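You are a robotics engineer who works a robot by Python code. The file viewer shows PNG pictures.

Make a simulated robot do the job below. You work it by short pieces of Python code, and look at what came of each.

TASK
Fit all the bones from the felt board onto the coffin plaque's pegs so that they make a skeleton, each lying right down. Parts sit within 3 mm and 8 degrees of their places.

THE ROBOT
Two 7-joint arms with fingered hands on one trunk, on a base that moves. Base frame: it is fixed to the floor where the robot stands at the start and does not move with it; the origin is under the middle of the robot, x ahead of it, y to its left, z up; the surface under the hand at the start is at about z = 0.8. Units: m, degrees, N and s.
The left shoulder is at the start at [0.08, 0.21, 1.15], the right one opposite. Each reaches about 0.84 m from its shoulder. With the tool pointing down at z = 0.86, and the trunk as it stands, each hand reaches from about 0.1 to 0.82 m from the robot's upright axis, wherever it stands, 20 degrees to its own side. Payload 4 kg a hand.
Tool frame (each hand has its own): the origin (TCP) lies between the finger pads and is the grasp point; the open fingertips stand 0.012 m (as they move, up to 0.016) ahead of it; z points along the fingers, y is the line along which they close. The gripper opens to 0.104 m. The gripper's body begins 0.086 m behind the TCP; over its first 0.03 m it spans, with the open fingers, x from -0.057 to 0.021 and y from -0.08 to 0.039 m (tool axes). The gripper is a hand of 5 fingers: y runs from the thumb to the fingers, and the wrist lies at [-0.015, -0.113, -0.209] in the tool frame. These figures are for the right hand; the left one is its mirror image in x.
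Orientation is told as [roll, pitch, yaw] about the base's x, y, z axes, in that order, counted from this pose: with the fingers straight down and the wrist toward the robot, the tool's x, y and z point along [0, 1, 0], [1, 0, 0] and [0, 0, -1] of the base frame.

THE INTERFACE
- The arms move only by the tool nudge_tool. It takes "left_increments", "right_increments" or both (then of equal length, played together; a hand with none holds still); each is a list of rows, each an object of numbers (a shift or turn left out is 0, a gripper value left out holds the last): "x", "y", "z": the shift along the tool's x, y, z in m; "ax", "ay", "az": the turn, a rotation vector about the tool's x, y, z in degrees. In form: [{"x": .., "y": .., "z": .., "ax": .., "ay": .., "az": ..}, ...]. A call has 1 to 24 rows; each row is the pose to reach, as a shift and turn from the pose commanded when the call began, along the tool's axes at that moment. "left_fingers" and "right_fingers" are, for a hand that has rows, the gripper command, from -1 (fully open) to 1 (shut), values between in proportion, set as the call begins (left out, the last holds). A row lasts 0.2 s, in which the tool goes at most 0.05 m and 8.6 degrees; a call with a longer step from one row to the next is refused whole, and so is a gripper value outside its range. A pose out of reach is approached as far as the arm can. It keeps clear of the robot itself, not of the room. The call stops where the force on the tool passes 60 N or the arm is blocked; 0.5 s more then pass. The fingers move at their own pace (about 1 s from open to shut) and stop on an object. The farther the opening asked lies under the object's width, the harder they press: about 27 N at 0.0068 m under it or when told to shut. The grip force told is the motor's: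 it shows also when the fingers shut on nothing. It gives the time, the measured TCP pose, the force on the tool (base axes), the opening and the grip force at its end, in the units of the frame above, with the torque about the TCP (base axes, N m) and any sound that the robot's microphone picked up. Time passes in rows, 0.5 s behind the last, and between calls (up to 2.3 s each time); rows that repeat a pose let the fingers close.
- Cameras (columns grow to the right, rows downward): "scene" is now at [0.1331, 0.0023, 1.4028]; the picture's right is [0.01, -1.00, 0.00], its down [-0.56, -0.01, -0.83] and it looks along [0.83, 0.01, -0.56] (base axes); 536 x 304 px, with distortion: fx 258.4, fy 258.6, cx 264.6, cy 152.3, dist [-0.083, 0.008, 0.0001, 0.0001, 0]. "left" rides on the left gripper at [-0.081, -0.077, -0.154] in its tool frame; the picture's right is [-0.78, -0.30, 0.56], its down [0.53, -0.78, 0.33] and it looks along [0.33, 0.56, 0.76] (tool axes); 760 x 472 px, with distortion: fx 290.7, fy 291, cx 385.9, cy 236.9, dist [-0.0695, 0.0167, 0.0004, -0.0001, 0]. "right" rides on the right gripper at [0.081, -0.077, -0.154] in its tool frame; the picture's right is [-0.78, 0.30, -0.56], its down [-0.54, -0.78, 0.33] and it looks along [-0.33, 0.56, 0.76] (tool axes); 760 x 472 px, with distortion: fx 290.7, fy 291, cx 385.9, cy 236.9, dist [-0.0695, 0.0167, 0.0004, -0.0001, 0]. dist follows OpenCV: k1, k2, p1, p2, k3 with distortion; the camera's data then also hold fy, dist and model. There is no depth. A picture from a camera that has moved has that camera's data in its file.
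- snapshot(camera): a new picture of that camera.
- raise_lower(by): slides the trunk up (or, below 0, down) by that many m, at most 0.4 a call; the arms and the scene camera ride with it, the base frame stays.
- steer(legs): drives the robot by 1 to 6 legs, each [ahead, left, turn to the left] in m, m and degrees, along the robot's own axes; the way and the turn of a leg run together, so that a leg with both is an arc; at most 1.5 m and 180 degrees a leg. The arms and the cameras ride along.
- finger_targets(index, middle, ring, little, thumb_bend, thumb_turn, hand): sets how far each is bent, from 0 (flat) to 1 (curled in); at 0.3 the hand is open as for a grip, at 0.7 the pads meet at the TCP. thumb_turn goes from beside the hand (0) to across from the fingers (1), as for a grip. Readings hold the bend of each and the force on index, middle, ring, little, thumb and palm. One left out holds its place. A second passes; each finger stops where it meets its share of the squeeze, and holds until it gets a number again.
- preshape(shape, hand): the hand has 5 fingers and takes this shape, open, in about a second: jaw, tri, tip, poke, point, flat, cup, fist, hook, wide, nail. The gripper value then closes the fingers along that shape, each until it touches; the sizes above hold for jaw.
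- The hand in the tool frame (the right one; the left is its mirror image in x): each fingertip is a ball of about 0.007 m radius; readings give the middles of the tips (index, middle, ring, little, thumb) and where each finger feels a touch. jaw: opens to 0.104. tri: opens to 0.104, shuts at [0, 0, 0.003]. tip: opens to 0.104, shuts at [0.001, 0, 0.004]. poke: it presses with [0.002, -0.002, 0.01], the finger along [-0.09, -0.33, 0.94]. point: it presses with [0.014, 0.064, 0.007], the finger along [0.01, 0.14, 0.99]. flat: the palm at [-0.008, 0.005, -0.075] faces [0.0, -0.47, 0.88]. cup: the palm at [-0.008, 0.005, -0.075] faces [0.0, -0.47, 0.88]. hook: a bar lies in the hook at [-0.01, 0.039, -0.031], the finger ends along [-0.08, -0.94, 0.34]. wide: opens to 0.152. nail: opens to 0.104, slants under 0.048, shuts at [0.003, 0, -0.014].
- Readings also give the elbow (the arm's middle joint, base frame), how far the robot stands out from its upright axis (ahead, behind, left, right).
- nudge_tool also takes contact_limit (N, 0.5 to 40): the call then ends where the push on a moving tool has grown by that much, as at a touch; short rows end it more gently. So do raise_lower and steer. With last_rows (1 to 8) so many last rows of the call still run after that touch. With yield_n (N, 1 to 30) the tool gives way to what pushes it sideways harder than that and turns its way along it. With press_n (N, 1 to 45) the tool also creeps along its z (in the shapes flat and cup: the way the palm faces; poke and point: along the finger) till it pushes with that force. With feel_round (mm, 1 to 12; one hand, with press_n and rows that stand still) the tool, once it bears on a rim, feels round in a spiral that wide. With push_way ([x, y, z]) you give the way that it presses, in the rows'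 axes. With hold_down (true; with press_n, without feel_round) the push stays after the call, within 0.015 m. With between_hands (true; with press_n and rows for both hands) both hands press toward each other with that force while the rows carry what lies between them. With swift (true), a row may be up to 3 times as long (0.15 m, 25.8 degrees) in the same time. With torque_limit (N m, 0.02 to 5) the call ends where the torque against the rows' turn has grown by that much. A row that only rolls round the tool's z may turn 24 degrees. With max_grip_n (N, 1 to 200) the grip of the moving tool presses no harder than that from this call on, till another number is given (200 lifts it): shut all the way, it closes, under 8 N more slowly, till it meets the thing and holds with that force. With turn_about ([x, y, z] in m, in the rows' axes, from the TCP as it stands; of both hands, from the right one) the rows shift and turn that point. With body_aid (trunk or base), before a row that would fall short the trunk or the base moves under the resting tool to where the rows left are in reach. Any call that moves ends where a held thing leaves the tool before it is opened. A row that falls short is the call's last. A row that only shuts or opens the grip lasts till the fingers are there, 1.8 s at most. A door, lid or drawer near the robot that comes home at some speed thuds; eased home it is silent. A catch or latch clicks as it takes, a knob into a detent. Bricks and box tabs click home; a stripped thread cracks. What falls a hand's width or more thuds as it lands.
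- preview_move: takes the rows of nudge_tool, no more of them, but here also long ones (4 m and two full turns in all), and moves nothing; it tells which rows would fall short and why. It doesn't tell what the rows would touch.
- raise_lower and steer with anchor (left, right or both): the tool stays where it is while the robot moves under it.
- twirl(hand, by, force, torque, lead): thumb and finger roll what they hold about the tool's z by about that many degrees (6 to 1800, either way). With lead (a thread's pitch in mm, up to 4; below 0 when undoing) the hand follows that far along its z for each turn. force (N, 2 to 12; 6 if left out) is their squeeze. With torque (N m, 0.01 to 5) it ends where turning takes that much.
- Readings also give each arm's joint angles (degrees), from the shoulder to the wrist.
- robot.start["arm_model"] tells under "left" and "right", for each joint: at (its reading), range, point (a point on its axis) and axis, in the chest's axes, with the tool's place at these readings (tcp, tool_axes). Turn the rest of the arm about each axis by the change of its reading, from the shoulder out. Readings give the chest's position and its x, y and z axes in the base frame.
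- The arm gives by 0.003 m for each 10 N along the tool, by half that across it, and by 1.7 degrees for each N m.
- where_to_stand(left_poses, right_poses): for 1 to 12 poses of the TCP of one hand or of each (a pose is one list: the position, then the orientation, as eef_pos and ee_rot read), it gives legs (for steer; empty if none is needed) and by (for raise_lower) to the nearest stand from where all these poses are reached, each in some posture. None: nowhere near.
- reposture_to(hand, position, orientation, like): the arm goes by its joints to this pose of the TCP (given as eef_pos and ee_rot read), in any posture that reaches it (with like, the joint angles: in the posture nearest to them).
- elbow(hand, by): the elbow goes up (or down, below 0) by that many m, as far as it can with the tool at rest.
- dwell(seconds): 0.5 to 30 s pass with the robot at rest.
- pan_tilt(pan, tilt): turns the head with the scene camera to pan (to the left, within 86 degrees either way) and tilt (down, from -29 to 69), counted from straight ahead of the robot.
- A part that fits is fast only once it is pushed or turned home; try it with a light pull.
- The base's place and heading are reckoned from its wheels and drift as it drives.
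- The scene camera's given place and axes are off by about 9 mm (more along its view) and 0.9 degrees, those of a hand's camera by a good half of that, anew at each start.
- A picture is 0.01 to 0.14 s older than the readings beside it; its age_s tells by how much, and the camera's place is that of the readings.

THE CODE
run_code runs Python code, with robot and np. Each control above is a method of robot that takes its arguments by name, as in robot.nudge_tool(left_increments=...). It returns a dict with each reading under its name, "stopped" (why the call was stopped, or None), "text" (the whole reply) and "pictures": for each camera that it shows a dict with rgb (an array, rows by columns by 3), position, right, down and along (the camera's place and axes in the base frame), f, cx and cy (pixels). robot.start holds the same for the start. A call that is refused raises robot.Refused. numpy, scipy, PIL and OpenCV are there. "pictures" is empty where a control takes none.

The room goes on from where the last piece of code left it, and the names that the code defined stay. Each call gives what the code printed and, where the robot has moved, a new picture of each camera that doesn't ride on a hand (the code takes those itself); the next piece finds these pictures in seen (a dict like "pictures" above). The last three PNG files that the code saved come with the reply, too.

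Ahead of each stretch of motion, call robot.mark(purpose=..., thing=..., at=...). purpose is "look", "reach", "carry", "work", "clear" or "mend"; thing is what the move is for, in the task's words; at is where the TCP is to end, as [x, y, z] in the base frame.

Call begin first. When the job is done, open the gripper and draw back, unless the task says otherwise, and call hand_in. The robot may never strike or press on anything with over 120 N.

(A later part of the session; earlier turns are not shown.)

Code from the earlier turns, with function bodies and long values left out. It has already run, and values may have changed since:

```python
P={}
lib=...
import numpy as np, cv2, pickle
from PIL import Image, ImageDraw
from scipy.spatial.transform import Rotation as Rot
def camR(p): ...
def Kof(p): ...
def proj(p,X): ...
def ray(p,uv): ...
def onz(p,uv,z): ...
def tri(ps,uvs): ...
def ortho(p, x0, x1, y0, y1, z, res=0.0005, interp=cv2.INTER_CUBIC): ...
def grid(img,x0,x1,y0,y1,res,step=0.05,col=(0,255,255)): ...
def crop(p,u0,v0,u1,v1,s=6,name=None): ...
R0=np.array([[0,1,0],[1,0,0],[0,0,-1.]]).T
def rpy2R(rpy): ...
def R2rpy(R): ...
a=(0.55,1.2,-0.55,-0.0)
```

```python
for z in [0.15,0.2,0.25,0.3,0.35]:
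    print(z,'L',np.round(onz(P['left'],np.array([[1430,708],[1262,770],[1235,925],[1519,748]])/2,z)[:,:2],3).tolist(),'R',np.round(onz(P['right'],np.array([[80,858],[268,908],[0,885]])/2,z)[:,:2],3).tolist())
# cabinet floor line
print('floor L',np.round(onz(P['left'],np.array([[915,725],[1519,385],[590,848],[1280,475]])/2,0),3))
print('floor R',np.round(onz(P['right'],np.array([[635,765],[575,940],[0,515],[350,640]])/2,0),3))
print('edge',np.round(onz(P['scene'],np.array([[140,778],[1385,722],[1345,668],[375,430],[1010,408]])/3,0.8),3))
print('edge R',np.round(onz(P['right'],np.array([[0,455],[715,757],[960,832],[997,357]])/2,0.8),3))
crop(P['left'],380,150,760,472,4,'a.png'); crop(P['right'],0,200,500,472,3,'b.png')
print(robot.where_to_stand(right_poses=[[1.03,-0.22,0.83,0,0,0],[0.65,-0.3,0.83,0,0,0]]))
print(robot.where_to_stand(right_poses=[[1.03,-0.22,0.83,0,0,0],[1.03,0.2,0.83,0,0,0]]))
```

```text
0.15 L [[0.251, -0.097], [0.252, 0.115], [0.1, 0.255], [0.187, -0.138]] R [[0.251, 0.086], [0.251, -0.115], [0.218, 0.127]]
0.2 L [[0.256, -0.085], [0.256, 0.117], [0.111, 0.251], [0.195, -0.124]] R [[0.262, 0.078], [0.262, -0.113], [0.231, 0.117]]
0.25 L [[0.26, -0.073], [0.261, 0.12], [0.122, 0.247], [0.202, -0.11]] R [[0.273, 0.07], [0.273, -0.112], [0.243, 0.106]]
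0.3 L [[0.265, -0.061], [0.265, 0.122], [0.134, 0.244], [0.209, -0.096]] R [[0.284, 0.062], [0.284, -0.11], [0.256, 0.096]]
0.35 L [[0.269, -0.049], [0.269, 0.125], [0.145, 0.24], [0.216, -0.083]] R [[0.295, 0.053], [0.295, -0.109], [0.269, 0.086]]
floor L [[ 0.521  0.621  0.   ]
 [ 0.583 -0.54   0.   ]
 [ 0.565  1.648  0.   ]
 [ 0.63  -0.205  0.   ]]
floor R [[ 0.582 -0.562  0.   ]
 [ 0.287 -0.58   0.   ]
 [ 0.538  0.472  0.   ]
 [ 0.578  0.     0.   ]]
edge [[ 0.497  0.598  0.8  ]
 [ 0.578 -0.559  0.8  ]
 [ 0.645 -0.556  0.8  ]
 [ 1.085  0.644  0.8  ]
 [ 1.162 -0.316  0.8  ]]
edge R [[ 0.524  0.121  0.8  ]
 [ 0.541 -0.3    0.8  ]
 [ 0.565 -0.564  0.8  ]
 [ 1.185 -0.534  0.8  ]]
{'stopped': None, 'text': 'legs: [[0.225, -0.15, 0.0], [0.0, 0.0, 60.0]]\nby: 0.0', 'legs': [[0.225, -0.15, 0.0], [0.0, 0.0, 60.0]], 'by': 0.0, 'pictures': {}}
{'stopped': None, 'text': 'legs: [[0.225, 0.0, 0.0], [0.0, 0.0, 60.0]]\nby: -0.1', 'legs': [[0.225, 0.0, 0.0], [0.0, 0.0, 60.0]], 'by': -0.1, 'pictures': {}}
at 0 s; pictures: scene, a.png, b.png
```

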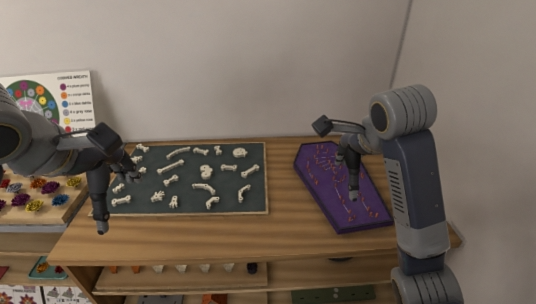

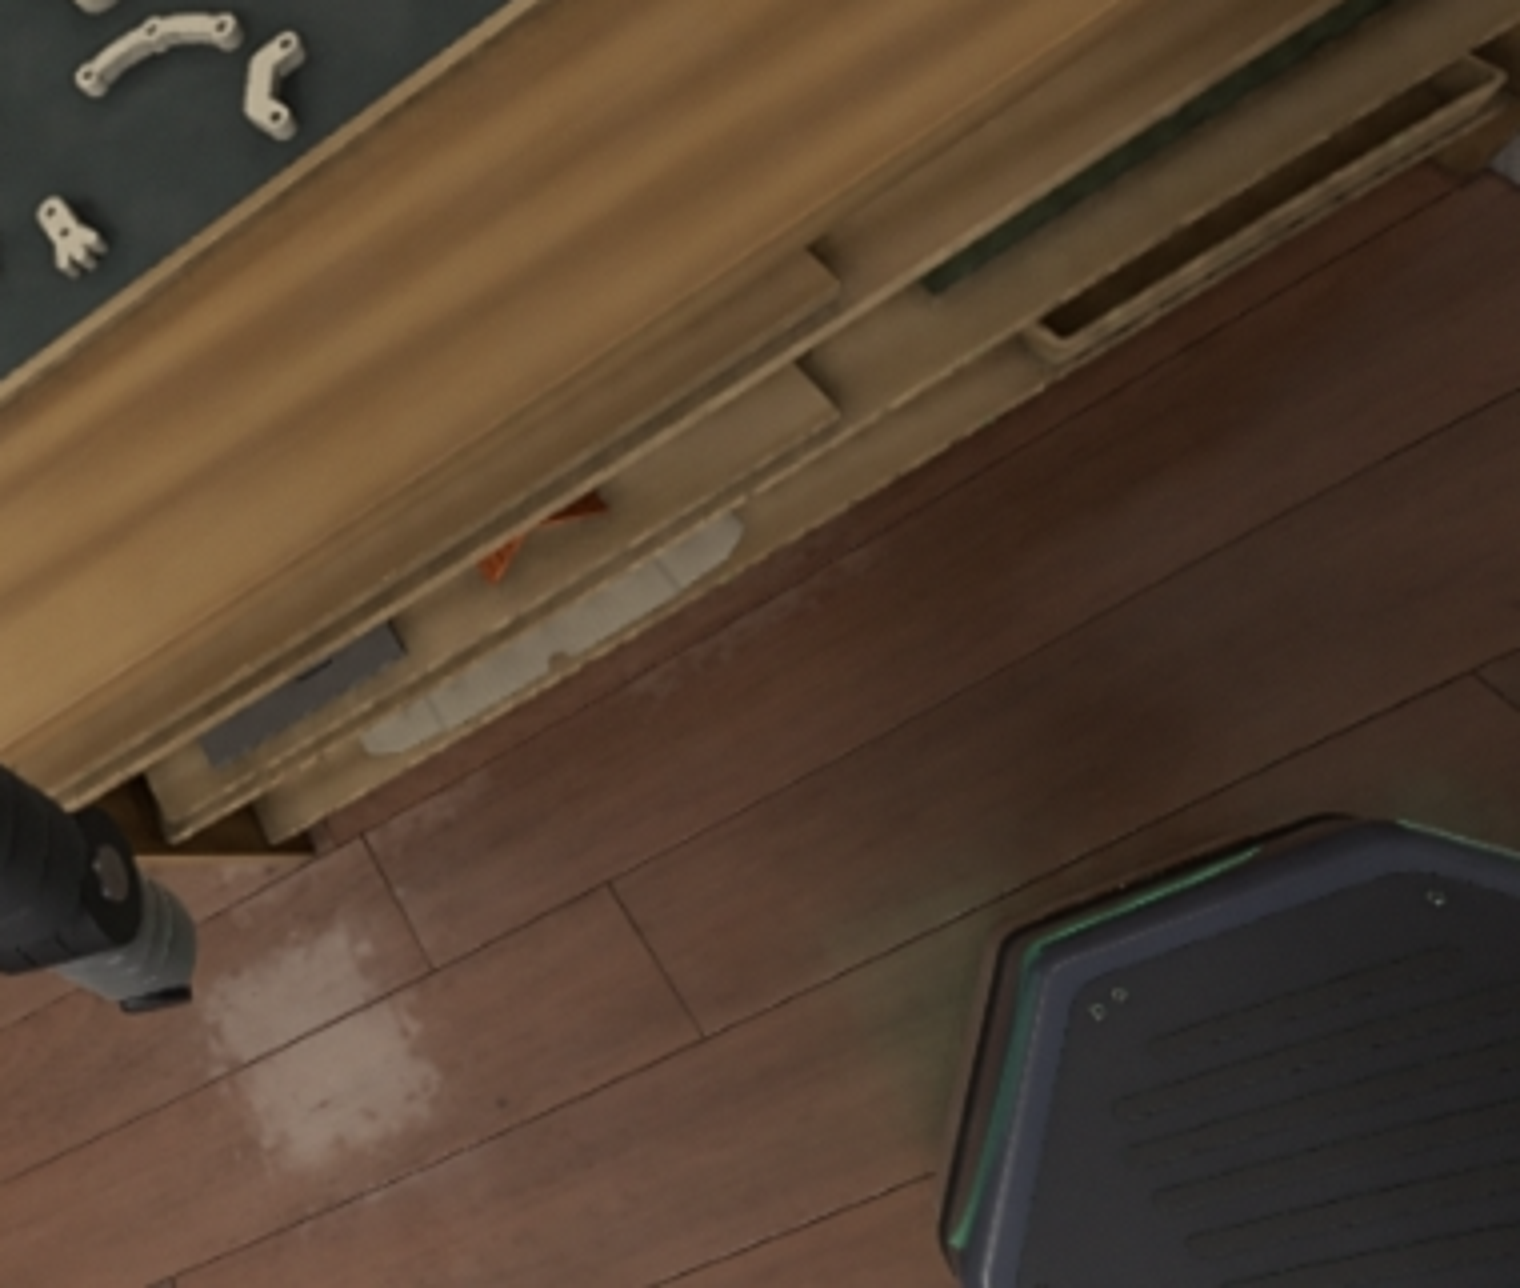

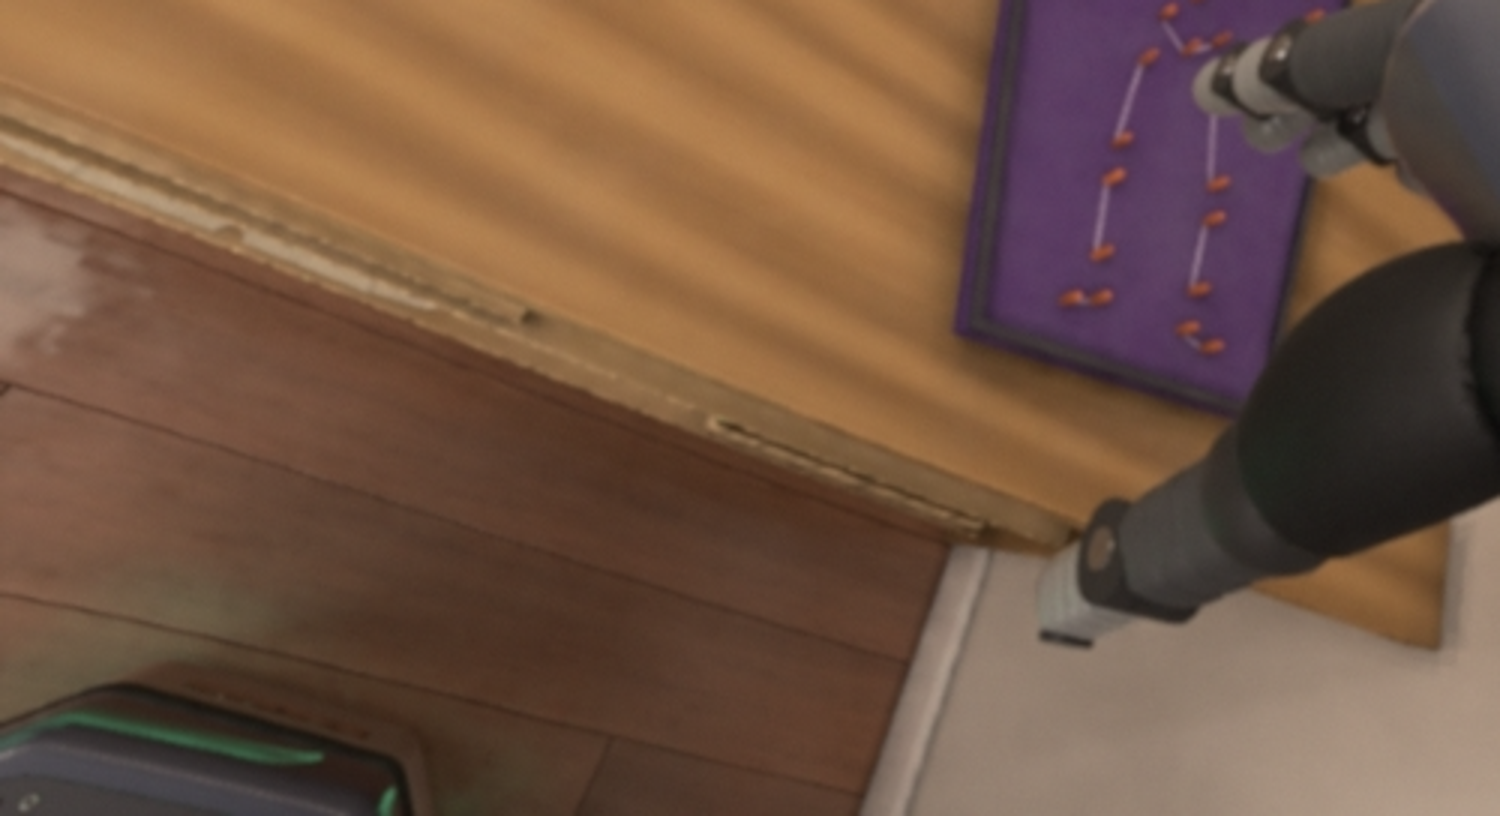

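```python
lib2=r'''
from scipy.optimize import least_squares
AM=robot.start['arm_model']
def rotm(a,t):
    K=np.array([[0,-a[2],a[1]],[a[2],0,-a[0]],[-a[1],a[0],0]])
    return np.eye(3)+np.sin(t)*K+(1-np.cos(t))*K@K
ARM={}
for h in ['left','right']:
    m=AM[h]; ax=np.array(m['axis']); ax/=np.linalg.norm(ax,axis=1)[:,None]
    u,s,vt=np.linalg.svd(np.array(m['tool_axes']).T)
    ARM[h]=dict(q0=np.radians(m['at']),ax=ax,pt=np.array(m['point']),tcp=np.array(m['tcp']),R=u@vt,rng=np.radians(m['range']))
def fk(h,q,full=False):
    A=ARM[h]; R=np.eye(3); t=np.zeros(3); pts=[];axs=[]
    for i in range(7):
        pts.append(R@A['pt'][i]+t); axs.append(R@A['ax'][i])
        Ri=rotm(A['ax'][i],q[i]-A['q0'][i]); t=R@(A['pt'][i]-Ri@A['pt'][i])+t; R=R@Ri
    p=R@A['tcp']+t; Rt=R@A['R']
    if full: return p,Rt,np.array(pts),np.array(axs)
    return p,Rt
def ik(h,p,R,q,it=60,margin=3):
    lo=ARM[h]['rng'][:,0]+np.radians(margin); hi=ARM[h]['rng'][:,1]-np.radians(margin)
    q=np.clip(q.copy(),lo,hi)
    for k in range(it):
        pc,Rc,pts,axs=fk(h,q,True)
        e=np.r_[p-pc,0.3*Rot.from_matrix(R@Rc.T).as_rotvec()]
        if np.linalg.norm(e)<2e-4: return q,True
        J=np.vstack([np.cross(axs,pc-pts).T,0.3*axs.T])
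        free=np.ones(7)
        for _ in range(3):
            Jf=J*free; dq=Jf.T@np.linalg.solve(Jf@Jf.T+1e-4*np.eye(6),e)
            bad=((q<=lo+1e-9)&(dq<0))|((q>=hi-1e-9)&(dq>0))
            if not (bad&(free>0)).any(): break
            free[bad]=0
        m=np.abs(dq).max()
        if m>0.25: dq*=0.25/m
        q=np.clip(q+dq,lo,hi)
    return q,False
'''
open('lib2.py','w').write(lib2); exec(lib2)
def yawrange(h,pc,hd=0):
    # pc in chest frame; continuous sweep from radial yaw
    sh=ARM[h]['pt'][1]; y0=np.degrees(np.arctan2(pc[1]-sh[1],pc[0]-sh[0]))
    q=np.radians([-y0,45,0,70,0,-80,0]) 
    q,ok=ik(h,pc,rpy2R([0,0,y0]),q,200)
    if not ok: return None
    out=[]
    for s in (-1,1):
        qq=q.copy(); y=0
        while abs(y)<200:
            q2,ok=ik(h,pc,rpy2R([0,0,y0+y+s*5]),qq,30)
            if not ok: break
            qq=q2;y+=s*5
        out.append(y)
    return out,np.round(np.degrees(q)).astype(int).tolist()
for dz in [-0.42,-0.32,-0.22,-0.12]:
    print('dz',dz)
    for r in [0.25,0.3,0.4,0.45,0.5,0.55,0.6,0.65,0.68,0.7]:
        print('  ',r,yawrange('right',np.array([0.077+r,-0.21,dz])))
```

```text
dz -0.42
   0.25 ([-130, 200], [2, -29, 2, 123, 4, -58, -5])
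   0.3 ([-200, 200], [2, -17, 2, 116, 3, -63, -4])
   0.4 ([-185, 195], [2, 4, 1, 100, 2, -67, -3])
   0.45 ([-165, 150], [2, 13, 1, 90, 2, -66, -3])
   0.5 ([-120, 105], [2, 22, 1, 78, 1, -63, -3])
   0.55 ([-95, 80], [2, 32, 1, 65, 1, -60, -2])
   0.6 ([-70, 55], [2, 42, 0, 49, 1, -54, -2])
   0.65 ([-40, 25], [1, 56, 0, 25, 1, -44, -2])
   0.68 None
   0.7 None
dz -0.32
   0.25 ([-120, 50], [3, -18, 3, 138, 4, -83, -5])
   0.3 ([-200, 200], [3, -6, 2, 130, 3, -87, -4])
   0.4 ([-195, 200], [2, 13, 1, 111, 2, -87, -3])
   0.45 ([-180, 185], [2, 22, 1, 100, 1, -85, -2])
   0.5 ([-140, 125], [2, 30, 1, 88, 1, -81, -2])
   0.55 ([-110, 95], [2, 38, 1, 75, 1, -76, -2])
   0.6 ([-85, 70], [1, 47, 0, 60, 1, -70, -2])
   0.65 ([-60, 40], [1, 58, 0, 41, 1, -62, -2])
   0.68 ([-40, 25], [1, 66, 0, 25, 1, -54, -2])
   0.7 ([-15, 0], [1, 76, 0, 6, 1, -45, -2])
dz -0.22
   0.25 None
   0.3 ([-100, 200], [56, 32, -58, 136, 24, -112, 24])
   0.4 ([-195, 200], [2, 30, 1, 115, 1, -108, -2])
   0.45 ([-175, 180], [2, 36, 1, 104, 1, -103, -2])
   0.5 ([-140, 130], [2, 42, 1, 92, 1, -98, -2])
   0.55 ([-115, 100], [2, 49, 1, 79, 1, -91, -2])
   0.6 ([-90, 75], [1, 56, 1, 64, 1, -84, -2])
   0.65 ([-65, 50], [1, 66, 0, 46, 1, -75, -2])
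   0.68 ([-45, 30], [1, 73, 0, 31, 1, -68, -2])
   0.7 ([-30, 15], [1, 80, 0, 18, 1, -61, -2])
dz -0.12
   0.25 ([-65, 200], [64, 79, -49, 141, 77, -112, 62])
   0.3 ([-80, 195], [58, 74, -52, 132, 66, -111, 54])
   0.4 ([-110, 165], [43, 66, -47, 112, 47, -110, 37])
   0.45 ([-130, 140], [30, 61, -35, 102, 32, -111, 24])
   0.5 ([-125, 120], [2, 58, 1, 90, 1, -111, -2])
   0.55 ([-110, 95], [2, 63, 1, 77, 1, -103, -2])
   0.6 ([-85, 70], [1, 69, 0, 62, 1, -94, -2])
   0.65 ([-60, 45], [1, 78, 0, 43, 1, -84, -2])
   0.68 ([-40, 25], [1, 85, 0, 27, 1, -75, -2])
   0.7 ([-20, 5], [1, 93, 0, 11, 1, -67, -2])
at 0 s; pictures: none, as the robot has not moved
```

```python
import os
os.makedirs('shots',exist_ok=True)
SH=[]  # all shots
def snap(c,tag=''):
    r=robot.snapshot(camera=c); p=dict(r['pictures'][c])
    p['cam']=c; p['tag']=tag; p['id']=len(SH); p['r']={k:v for k,v in r.items() if k not in('pictures','text')}
    SH.append(p); pickle.dump(p,open(f'shots/{p["id"]:04d}.pkl','wb'))
    return p
def big(p,name,s=2):
    im=Image.fromarray(p['rgb']); im.resize((im.width*s,im.height*s),Image.LANCZOS).save(name)
for c in ['scene','left','right']: snap(c,'start')
print(SH[-1]['r'].keys())
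robot.mark(purpose='reach',thing='bones on the felt board',at=[0.72,-0.168,1.049])
r=robot.steer(legs=[[0.16,0,0]])
print(r['text'])
for c in ['scene','left','right']:
    p=snap(c,'leg1'); big(p,c+'.png',3 if c=='scene' else 2)
```

```text
dict_keys(['stopped', 'taken'])
clock: 2.0
left_eef_pos: [0.5867, 0.2498, 1.1074]
left_ee_rot: [-0.1, 0.1, 0.0]
left_ft_force: [0.5, -0.2, -0.1]
left_torque: [0.0, 0.01, 0.0]
left_finger_gap: 0.1037
left_grasp_force: 0.0
left_shape: jaw
left_bend: [0.3, 0.3, 0.3, 0.3, 0.3, 0.97]
left_finger forces: [0.1, 0.1, 0.1, 0.0, 0.0, 0.0]
left_fingertips: [[-0.0057, 0.0585, 0.0028], [0.011, 0.0589, 0.0043], [0.0282, 0.0602, -0.0001], [0.0433, 0.0563, -0.0187], [0.0002, -0.0592, 0.0026]]
left_joint angles: [54.5, 83.2, -39.4, 114.6, 71.4, -115.4, 42.1]
left_elbow: [0.3982, 0.4575, 1.0997]
right_eef_pos: [0.7202, -0.1669, 1.0491]
right_ee_rot: [0.0, 0.2, -0.1]
right_ft_force: [1.0, 0.3, -0.4]
right_torque: [-0.01, -0.01, 0.0]
right_finger_gap: 0.1035
right_grasp_force: 0.1
right_shape: jaw
right_bend: [0.3, 0.3, 0.3, 0.3, 0.3, 0.97]
right_finger forces: [0.1, 0.0, 0.1, 0.0, 0.1, 0.0]
right_fingertips: [[0.0056, 0.0579, 0.0028], [-0.0113, 0.0584, 0.0039], [-0.0282, 0.059, 0.0], [-0.0439, 0.057, -0.0195], [-0.0001, -0.0592, 0.0019]]
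right_joint angles: [9.3, 61.9, -17.9, 93.6, 14.2, -115.5, 15.4]
right_elbow: [0.4894, -0.2566, 0.9955]
trunk travel left (down, up): [-0.525, 0.315]
robot x, y, heading: [0.1603, -0.002, 0.1]
stands out: [0.638, 0.27, 0.536, 0.315]
chest position: [0.1632, -0.0006, 1.15]
chest axes: [[1.0, -0.0013, -0.0036], [0.0013, 1.0, -0.0006], [0.0036, 0.0006, 1.0]]
head pan, tilt: [0.8, 34.0]
at 2 s; pictures: scene, scene.png, left.png, right.png
```

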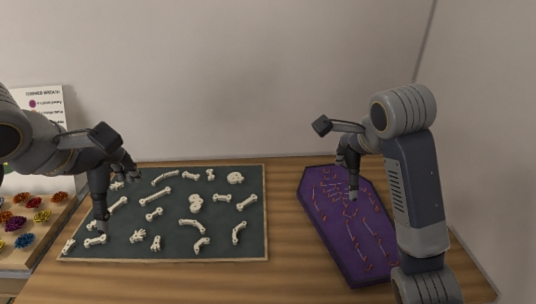

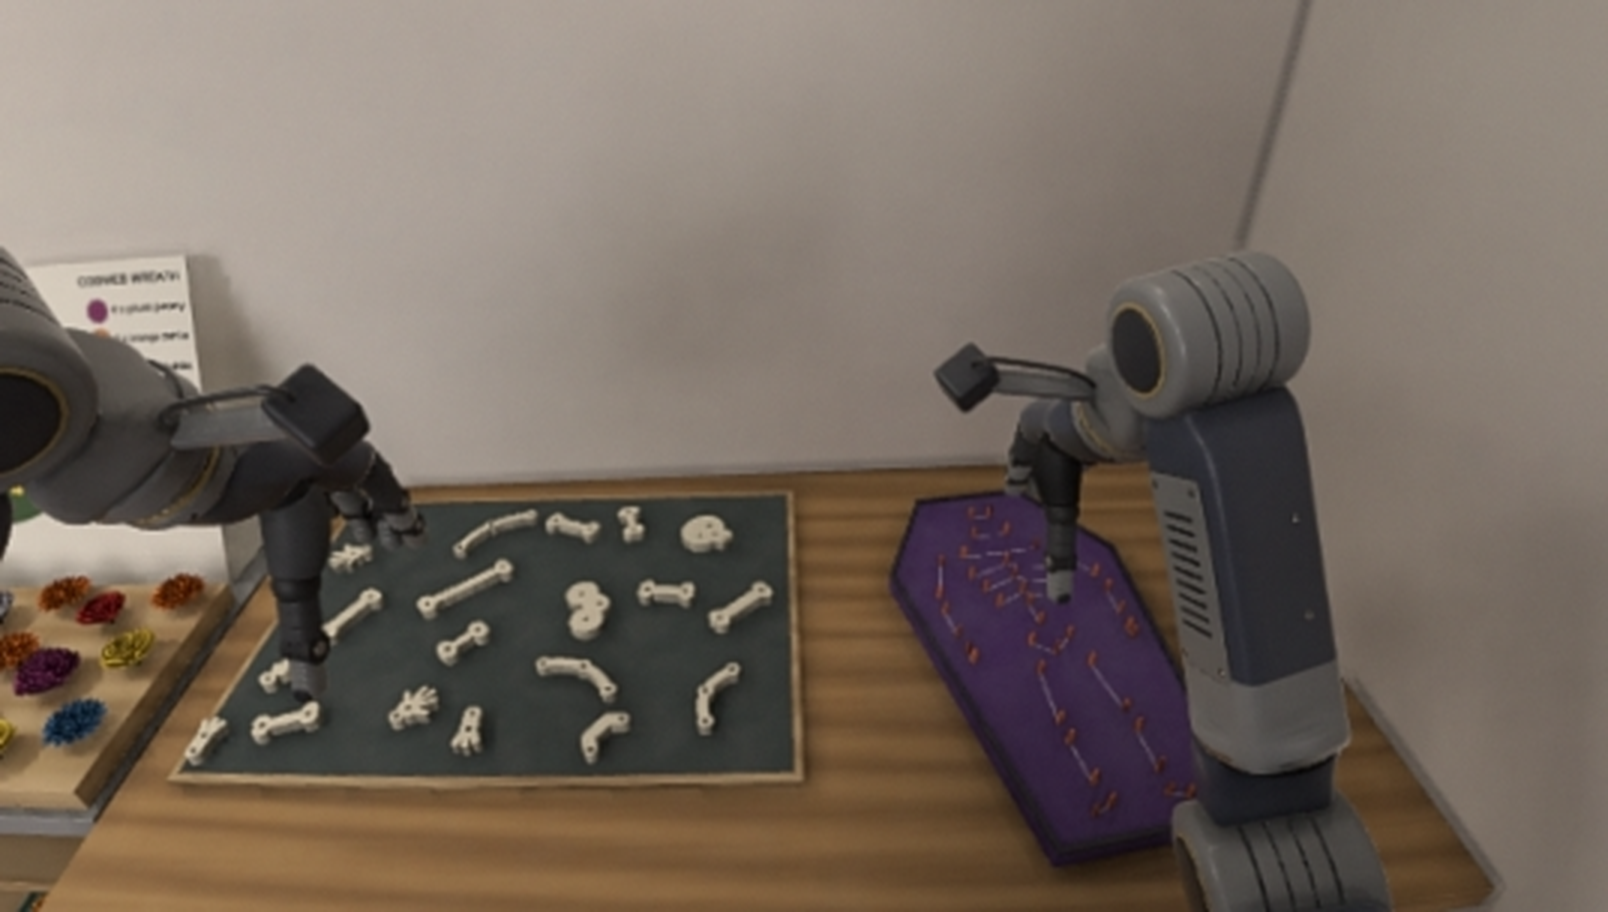

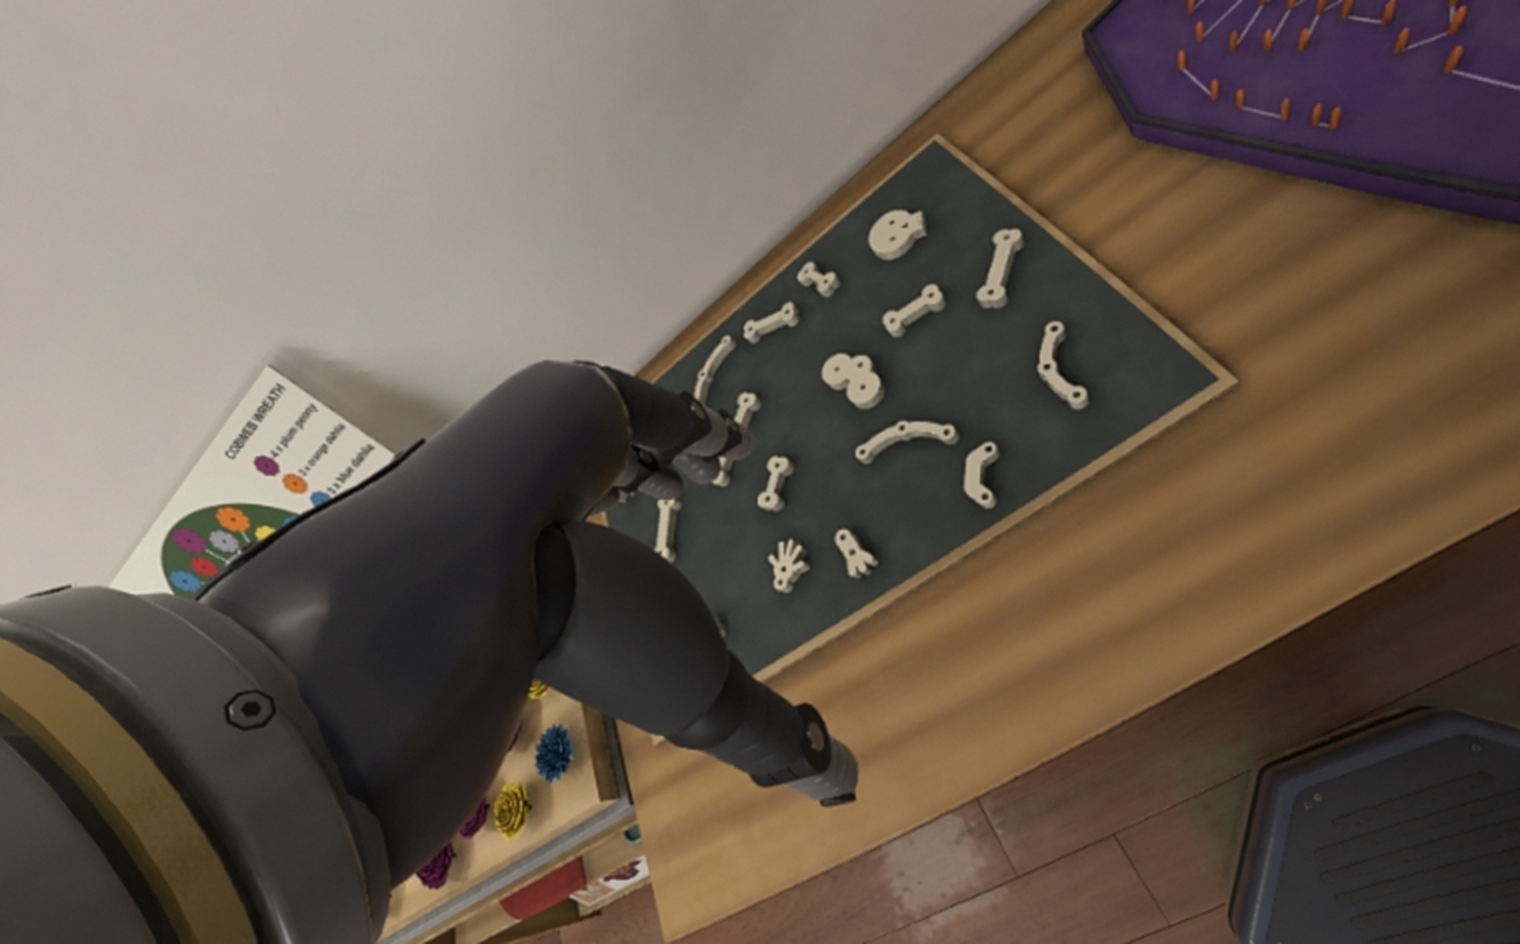

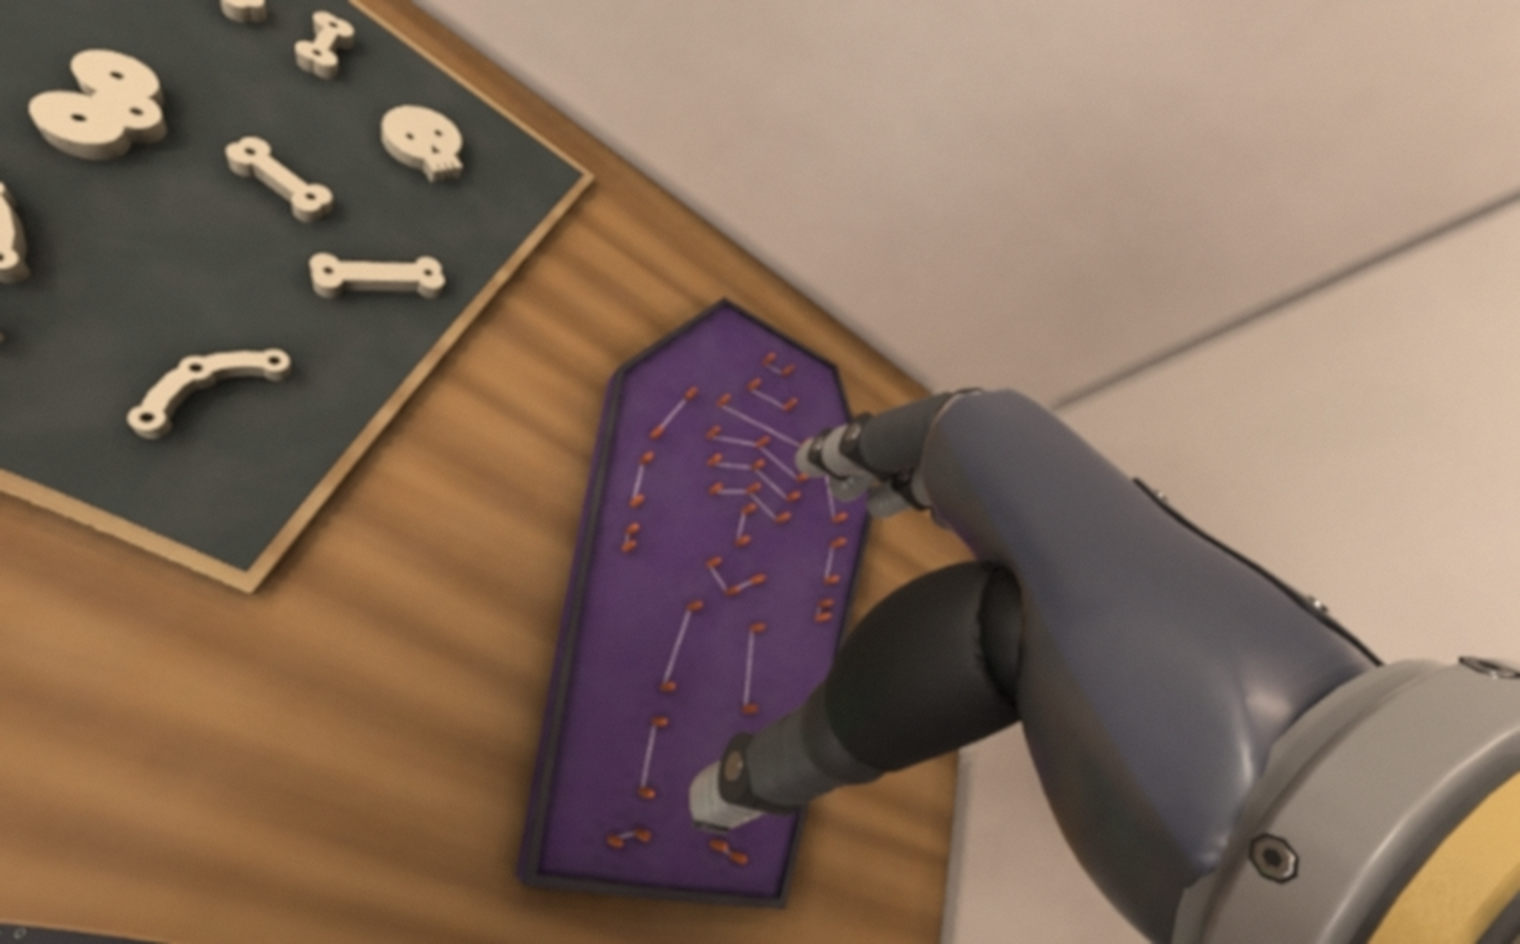

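```python
LAST=r
for i in range(3): SH[i]['r']={k:v for k,v in robot.start.items() if k not in('pictures','text','arm_model')}
for i in range(3,6): SH[i]['r']={k:v for k,v in r.items() if k not in('pictures','text')}
def snap(c,tag='',n=1):
    ps=[robot.snapshot(camera=c)['pictures'][c] for _ in range(n)]
    p=dict(ps[0])
    if n>1: p['rgb']=np.round(np.mean([q['rgb'].astype(float) for q in ps],0)).astype(np.uint8)
    p['cam']=c; p['tag']=tag; p['id']=len(SH); p['r']={k:v for k,v in LAST.items() if k not in('pictures','text')}
    SH.append(p); pickle.dump(p,open(f'shots/{p["id"]:04d}.pkl','wb'))
    return p
a=robot.snapshot(camera='right')['pictures']['right']; b=robot.snapshot(camera='right')['pictures']['right']
print(np.std(a['rgb'].astype(float)-b['rgb'])/1.414, a['position'],b['position'],a['right'],b['right'], SH[5]['position'])
print(repr(r['right_eef_pos']),repr(r['right_ee_rot']))
crop(SH[5],0,0,260,230,6,'a.png'); crop(SH[5],280,160,450,450,5,'b.png'); crop(SH[4],560,0,760,100,8,'c.png')
```

```text
1.7440018103856625 [ 0.6431 -0.0851  1.204 ] [ 0.6431 -0.0851  1.204 ] [ 0.2959 -0.7771  0.5553] [ 0.2959 -0.7771  0.5553] [ 0.6431 -0.0851  1.204 ]
[0.7202, -0.1669, 1.0491] [0.0, 0.2, -0.1]
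at 2 s; pictures: a.png, b.png, c.png
```

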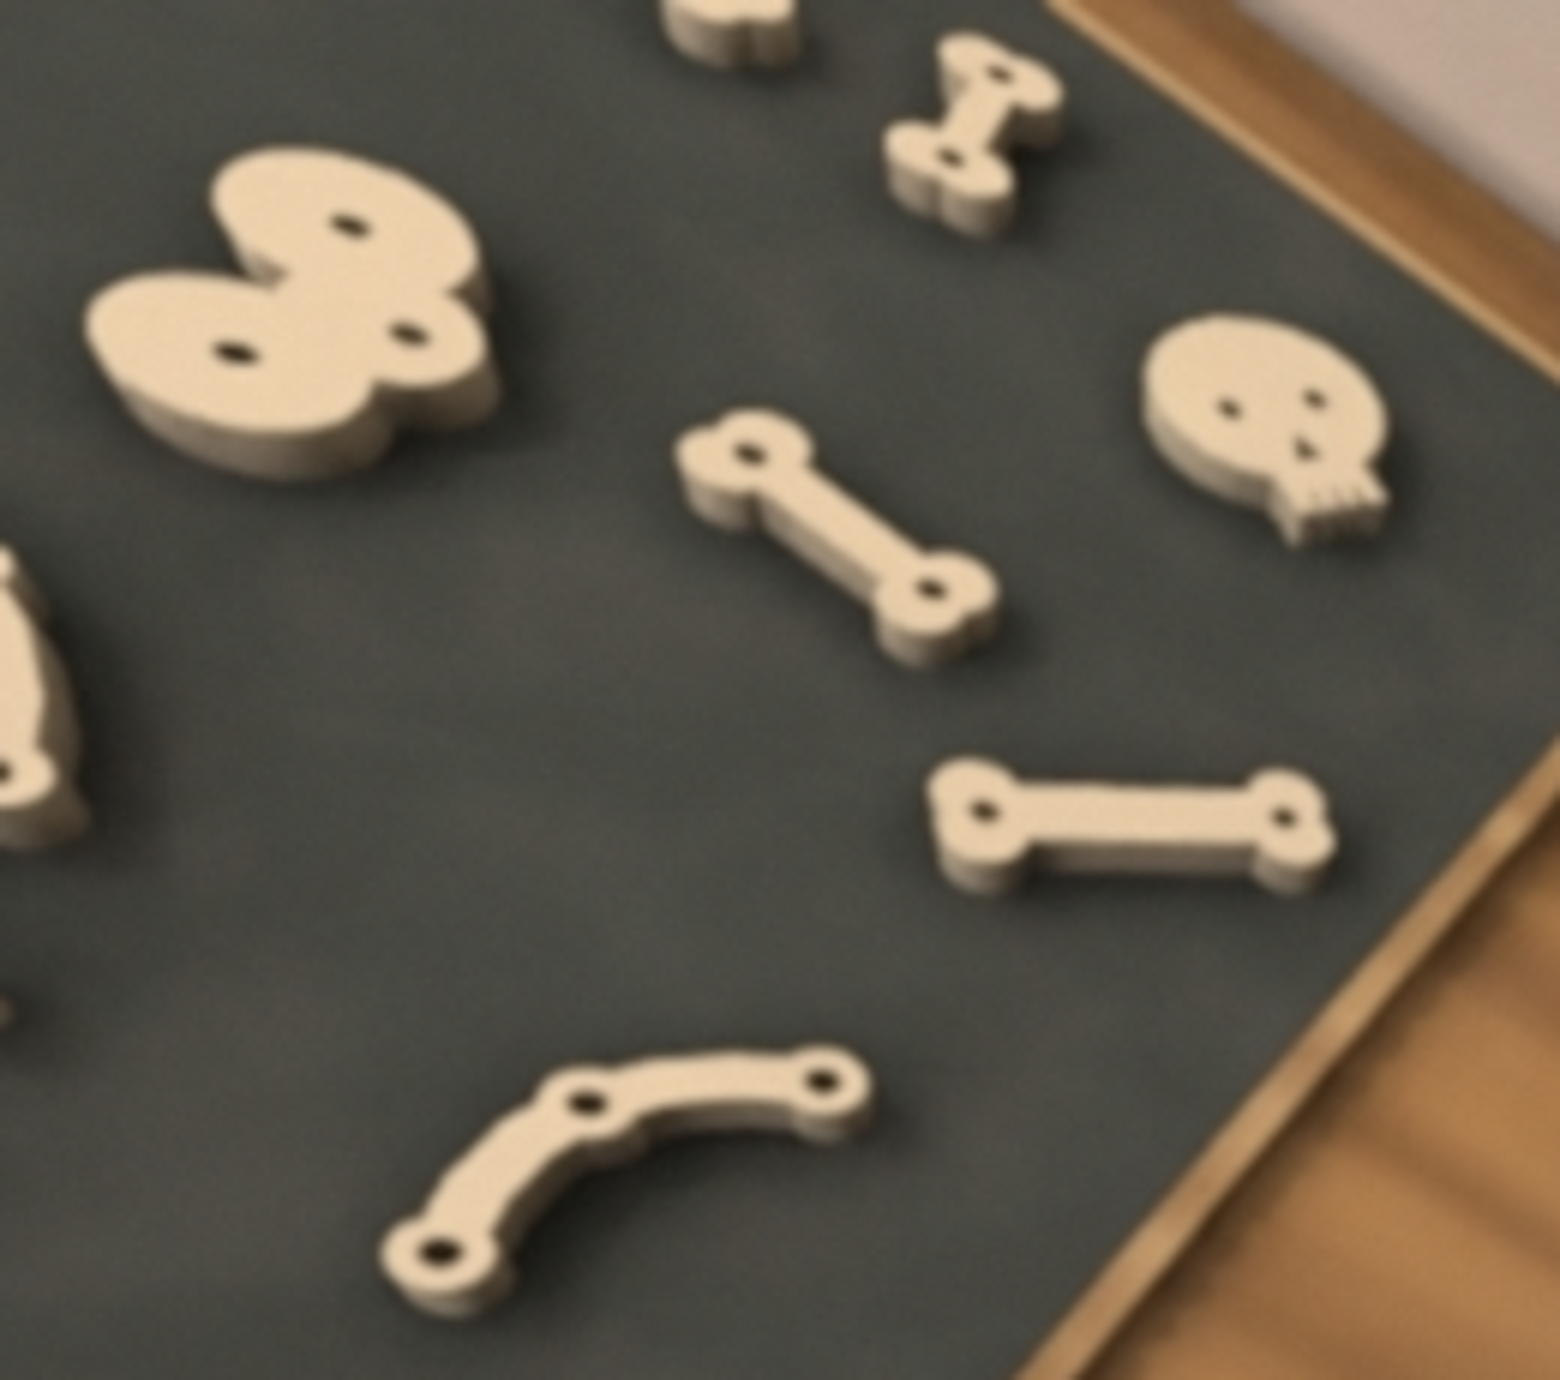

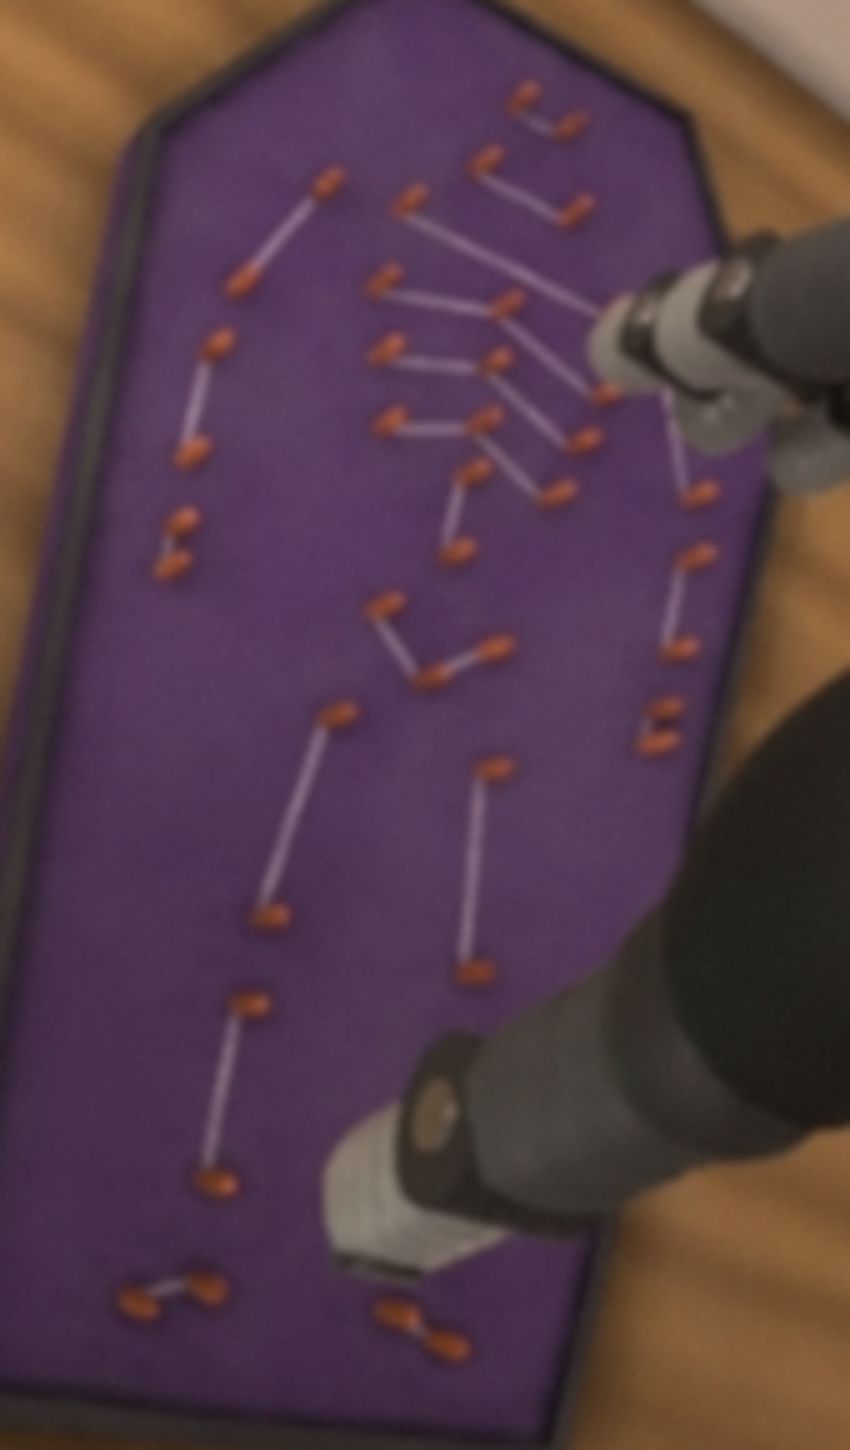

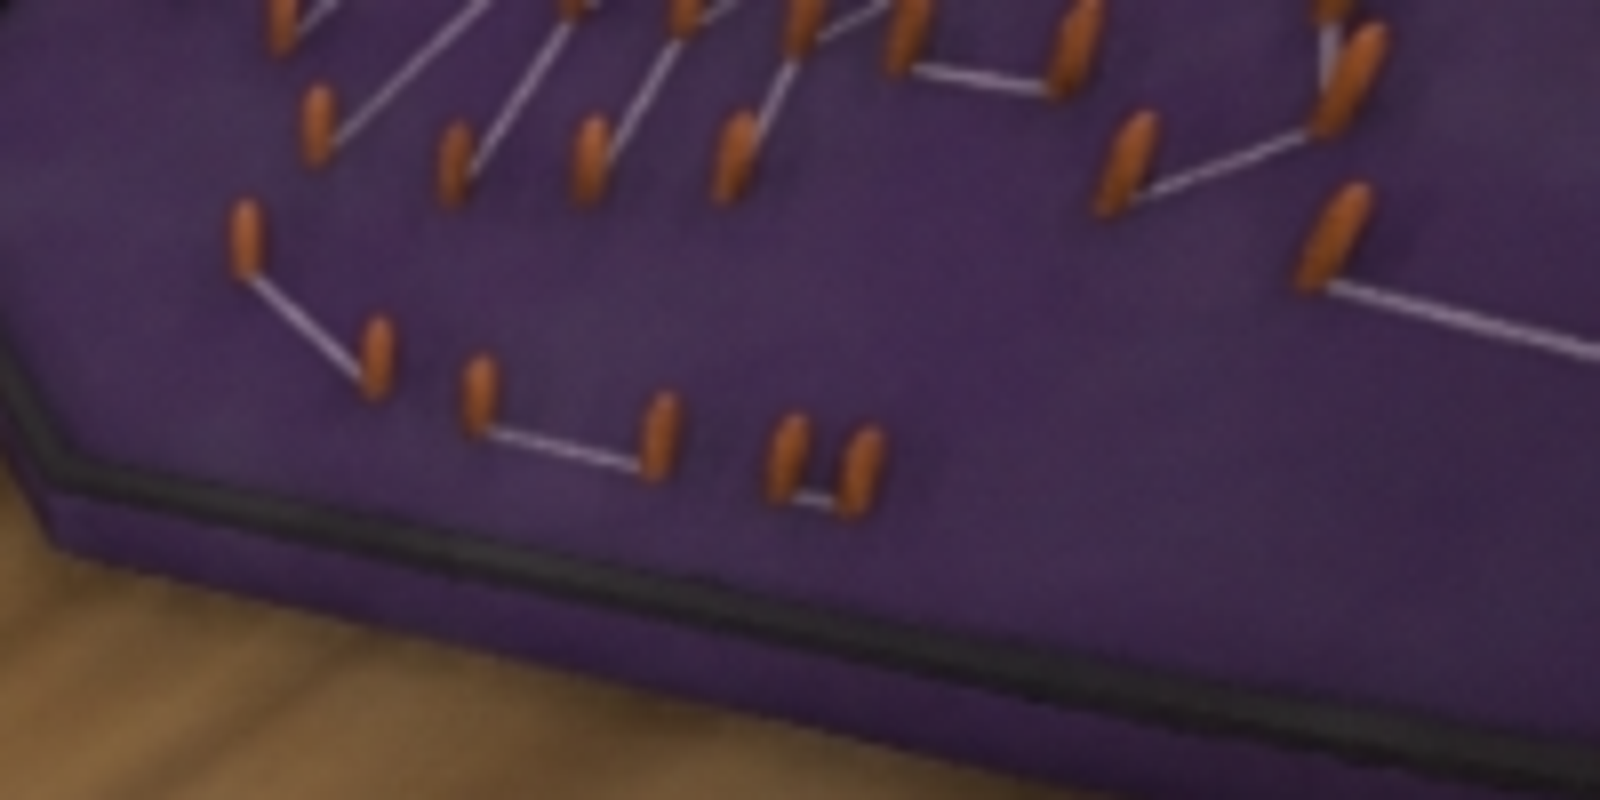

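```python
lib3=r'''
from scipy import ndimage as ndi
def lin(rgb): return (rgb.astype(np.float32)/255)**2.2
def gray(p):
    if '_g' not in p: p['_g']=lin(p['rgb'])@np.array([0.35,0.45,0.2],np.float32)
    return p['_g']
def ring(p,X,rad,n=32):
    a=np.arange(n)*2*np.pi/n
    return proj(p,np.asarray(X)+rad*np.c_[np.cos(a),np.sin(a),0*a])
def samp(img,uv):
    uv=np.asarray(uv); 
    if img.ndim==3: return np.stack([samp(img[...,k],uv) for k in range(img.shape[2])],-1)
    return ndi.map_coordinates(img,[uv[...,1],uv[...,0]],order=1,mode='nearest')
def hole_refine(p,uv,z,search=0.002,rh=0.003):
    # matched filter in the rectified plane, gives the pixel of the hole's middle
    X=onz(p,np.array(uv,float),z); res=0.0002; n=int((search+0.0062)/res)
    g=np.arange(-n,n+1)*res; GX,GY=np.meshgrid(g,g,indexing='ij')
    U=proj(p,X+np.stack([GX,GY,0*GX],-1))
    I=ndi.map_coordinates(gray(p),[U[...,1],U[...,0]],order=3,mode='nearest',prefilter=False)
    m=int(0.0058/res); k=np.arange(-m,m+1)*res; r=np.hypot(*np.meshgrid(k,k))
    din=np.clip((rh-r)/res+.5,0,1); dout=np.clip((r-rh)/res+.5,0,1)*np.clip((rh+0.0014-r)/res+.5,0,1)
    Kk=(dout/dout.sum()-din/din.sum()).astype(np.float32)
    S=cv2.matchTemplate(I.astype(np.float32),Kk,cv2.TM_CCORR)
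    i,j=np.unravel_index(S.argmax(),S.shape); edge=i in(0,S.shape[0]-1) or j in(0,S.shape[1]-1)
    di=dj=0
    if not edge:
        di=(S[i-1,j]-S[i+1,j])/(2*(S[i-1,j]-2*S[i,j]+S[i+1,j])); dj=(S[i,j-1]-S[i,j+1])/(2*(S[i,j-1]-2*S[i,j]+S[i,j+1]))
    Xn=X+np.array([(i+di+m-n)*res,(j+dj+m-n)*res,0])
    rr=samp(gray(p),ring(p,Xn,rh+0.0012))
    return proj(p,Xn),float(S[i,j]),float(rr.min()/ (np.median(rr)+1e-6)),edge
def orange(p):
    if '_o' not in p:
        L=lin(p['rgb']); p['_o']=L[...,0]-0.85*L[...,2]
    return p['_o']
def show(p,pts,name,box=None,s=4,labels=None):
    H,W=p['rgb'].shape[:2]
    u0,v0,u1,v1=box or (0,0,W,H)
    im=crop(p,u0,v0,u1,v1,s); d=ImageDraw.Draw(im)
    for k,(u,v) in enumerate(pts):
        x=(u-u0+.5)*s; y=(v-v0+.5)*s
        d.line([(x-3,y),(x+3,y)],fill=(0,255,255)); d.line([(x,y-3),(x,y+3)],fill=(0,255,255))
        if labels is not None: d.text((x+5,y+3),str(labels[k]),fill=(255,255,0))
    if name: im.save(name)
    return im
'''
open('lib3.py','w').write(lib3); exec(lib3)
# pegs in shot 5 (crop coordinates, x5 from 280,160)
pk={'skull':[(523,98),(568,126)],'jaw':[(486,162),(575,211)],'collar':[(410,200),None],
'rib1':[(384,280),(505,303),None],'rib2':[(386,350),(495,361),(582,440)],'rib3':[(390,421),(482,421),(556,493)],
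'spine':[(472,472),(457,551)],'pelvis':[(385,605),(430,677),(495,648)],
'humL':[(328,183),(242,283)],'humR':[None,(699,494)],'foreL':[(217,345),(192,453)],'foreR':[(696,556),(679,649)],
'handL':[(182,521),(172,565)],'handR':[(664,709),(657,742)],'femL':[(337,714),(270,916)],'femR':[(493,768),(475,972)],
'shinL':[(248,1004),(216,1182)],'shinR':[None,None],'footL':[(205,1289),(138,1303)],'footR':[(396,1314),(447,1344)]}
PEG5={}
for n,l in pk.items():
    for i,q in enumerate(l):
        if q: PEG5[(n,i)]=np.array(q)/5+[280,160]-.5
for zz in [0.82]:
    for n,l in pk.items():
        X=[onz(SH[5],PEG5[(n,i)],zz)[:2] for i in range(len(l)) if (n,i) in PEG5]
        print(n,np.round(X,3).tolist(),[round(1000*np.linalg.norm(X[i]-X[i-1]),1) for i in range(len(X))] if len(X)>1 else '')
a=(0.62,1.12,-0.02,0.64)
grid(ortho(SH[3],*a,0.81,0.0005),*a,0.0005).save('a.png')
grid(ortho(SH[4],*a,0.81,0.0005),*a,0.0005).save('b.png')
print(robot.preview_move(right_increments=[{'z':0.2,'y':-0.1}]))
```

```text
skull [[1.03, -0.208], [1.032, -0.229]] [np.float64(21.3), np.float64(21.3)]
jaw [[0.992, -0.205], [0.999, -0.245]] [np.float64(40.1), np.float64(40.1)]
collar [[0.957, -0.186]] 
rib1 [[0.923, -0.19], [0.944, -0.233]] [np.float64(48.0), np.float64(48.0)]
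rib2 [[0.9, -0.2], [0.921, -0.237], [0.914, -0.279]] [np.float64(79.6), np.float64(42.5), np.float64(42.0)]
rib3 [[0.878, -0.211], [0.898, -0.241], [0.89, -0.276]] [np.float64(65.6), np.float64(35.5), np.float64(35.8)]
spine [[0.879, -0.244], [0.851, -0.25]] [np.float64(28.3), np.float64(28.3)]
pelvis [[0.822, -0.234], [0.809, -0.256], [0.829, -0.274]] [np.float64(40.6), np.float64(25.9), np.float64(26.3)]
humL [[0.943, -0.158], [0.891, -0.149]] [np.float64(52.6), np.float64(52.6)]
humR [[0.924, -0.331]] 
foreL [[0.867, -0.151], [0.832, -0.16]] [np.float64(36.2), np.float64(36.2)]
foreR [[0.9, -0.337], [0.864, -0.341]] [np.float64(36.2), np.float64(36.2)]
handL [[0.812, -0.166], [0.799, -0.17]] [np.float64(13.4), np.float64(13.4)]
handR [[0.842, -0.341], [0.83, -0.342]] [np.float64(11.9), np.float64(11.9)]
femL [[0.785, -0.233], [0.726, -0.237]] [np.float64(59.2), np.float64(59.2)]
femR [[0.794, -0.287], [0.737, -0.303]] [np.float64(59.3), np.float64(59.3)]
shinL [[0.703, -0.24], [0.661, -0.25]] [np.float64(42.8), np.float64(42.8)]
shinR [] 
footL [[0.639, -0.258], [0.631, -0.242]] [np.float64(17.1), np.float64(17.1)]
footR [[0.648, -0.312], [0.646, -0.329]] [np.float64(17.9), np.float64(17.9)]
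{'stopped': None, 'text': 'every row is in reach\nright fingertips at the last pose, as now bent (base frame): [[0.675, -0.162, 0.847], [0.676, -0.179, 0.846], [0.676, -0.196, 0.85], [0.674, -0.211, 0.869], [0.558, -0.168, 0.848]]', 'every row is in reach': '', 'right fingertips at the last pose, as now bent (base frame)': [[0.675, -0.162, 0.847], [0.676, -0.179, 0.846], [0.676, -0.196, 0.85], [0.674, -0.211, 0.869], [0.558, -0.168, 0.848]], 'pictures': {}}
at 2 s; pictures: scene, a.png, b.png
```

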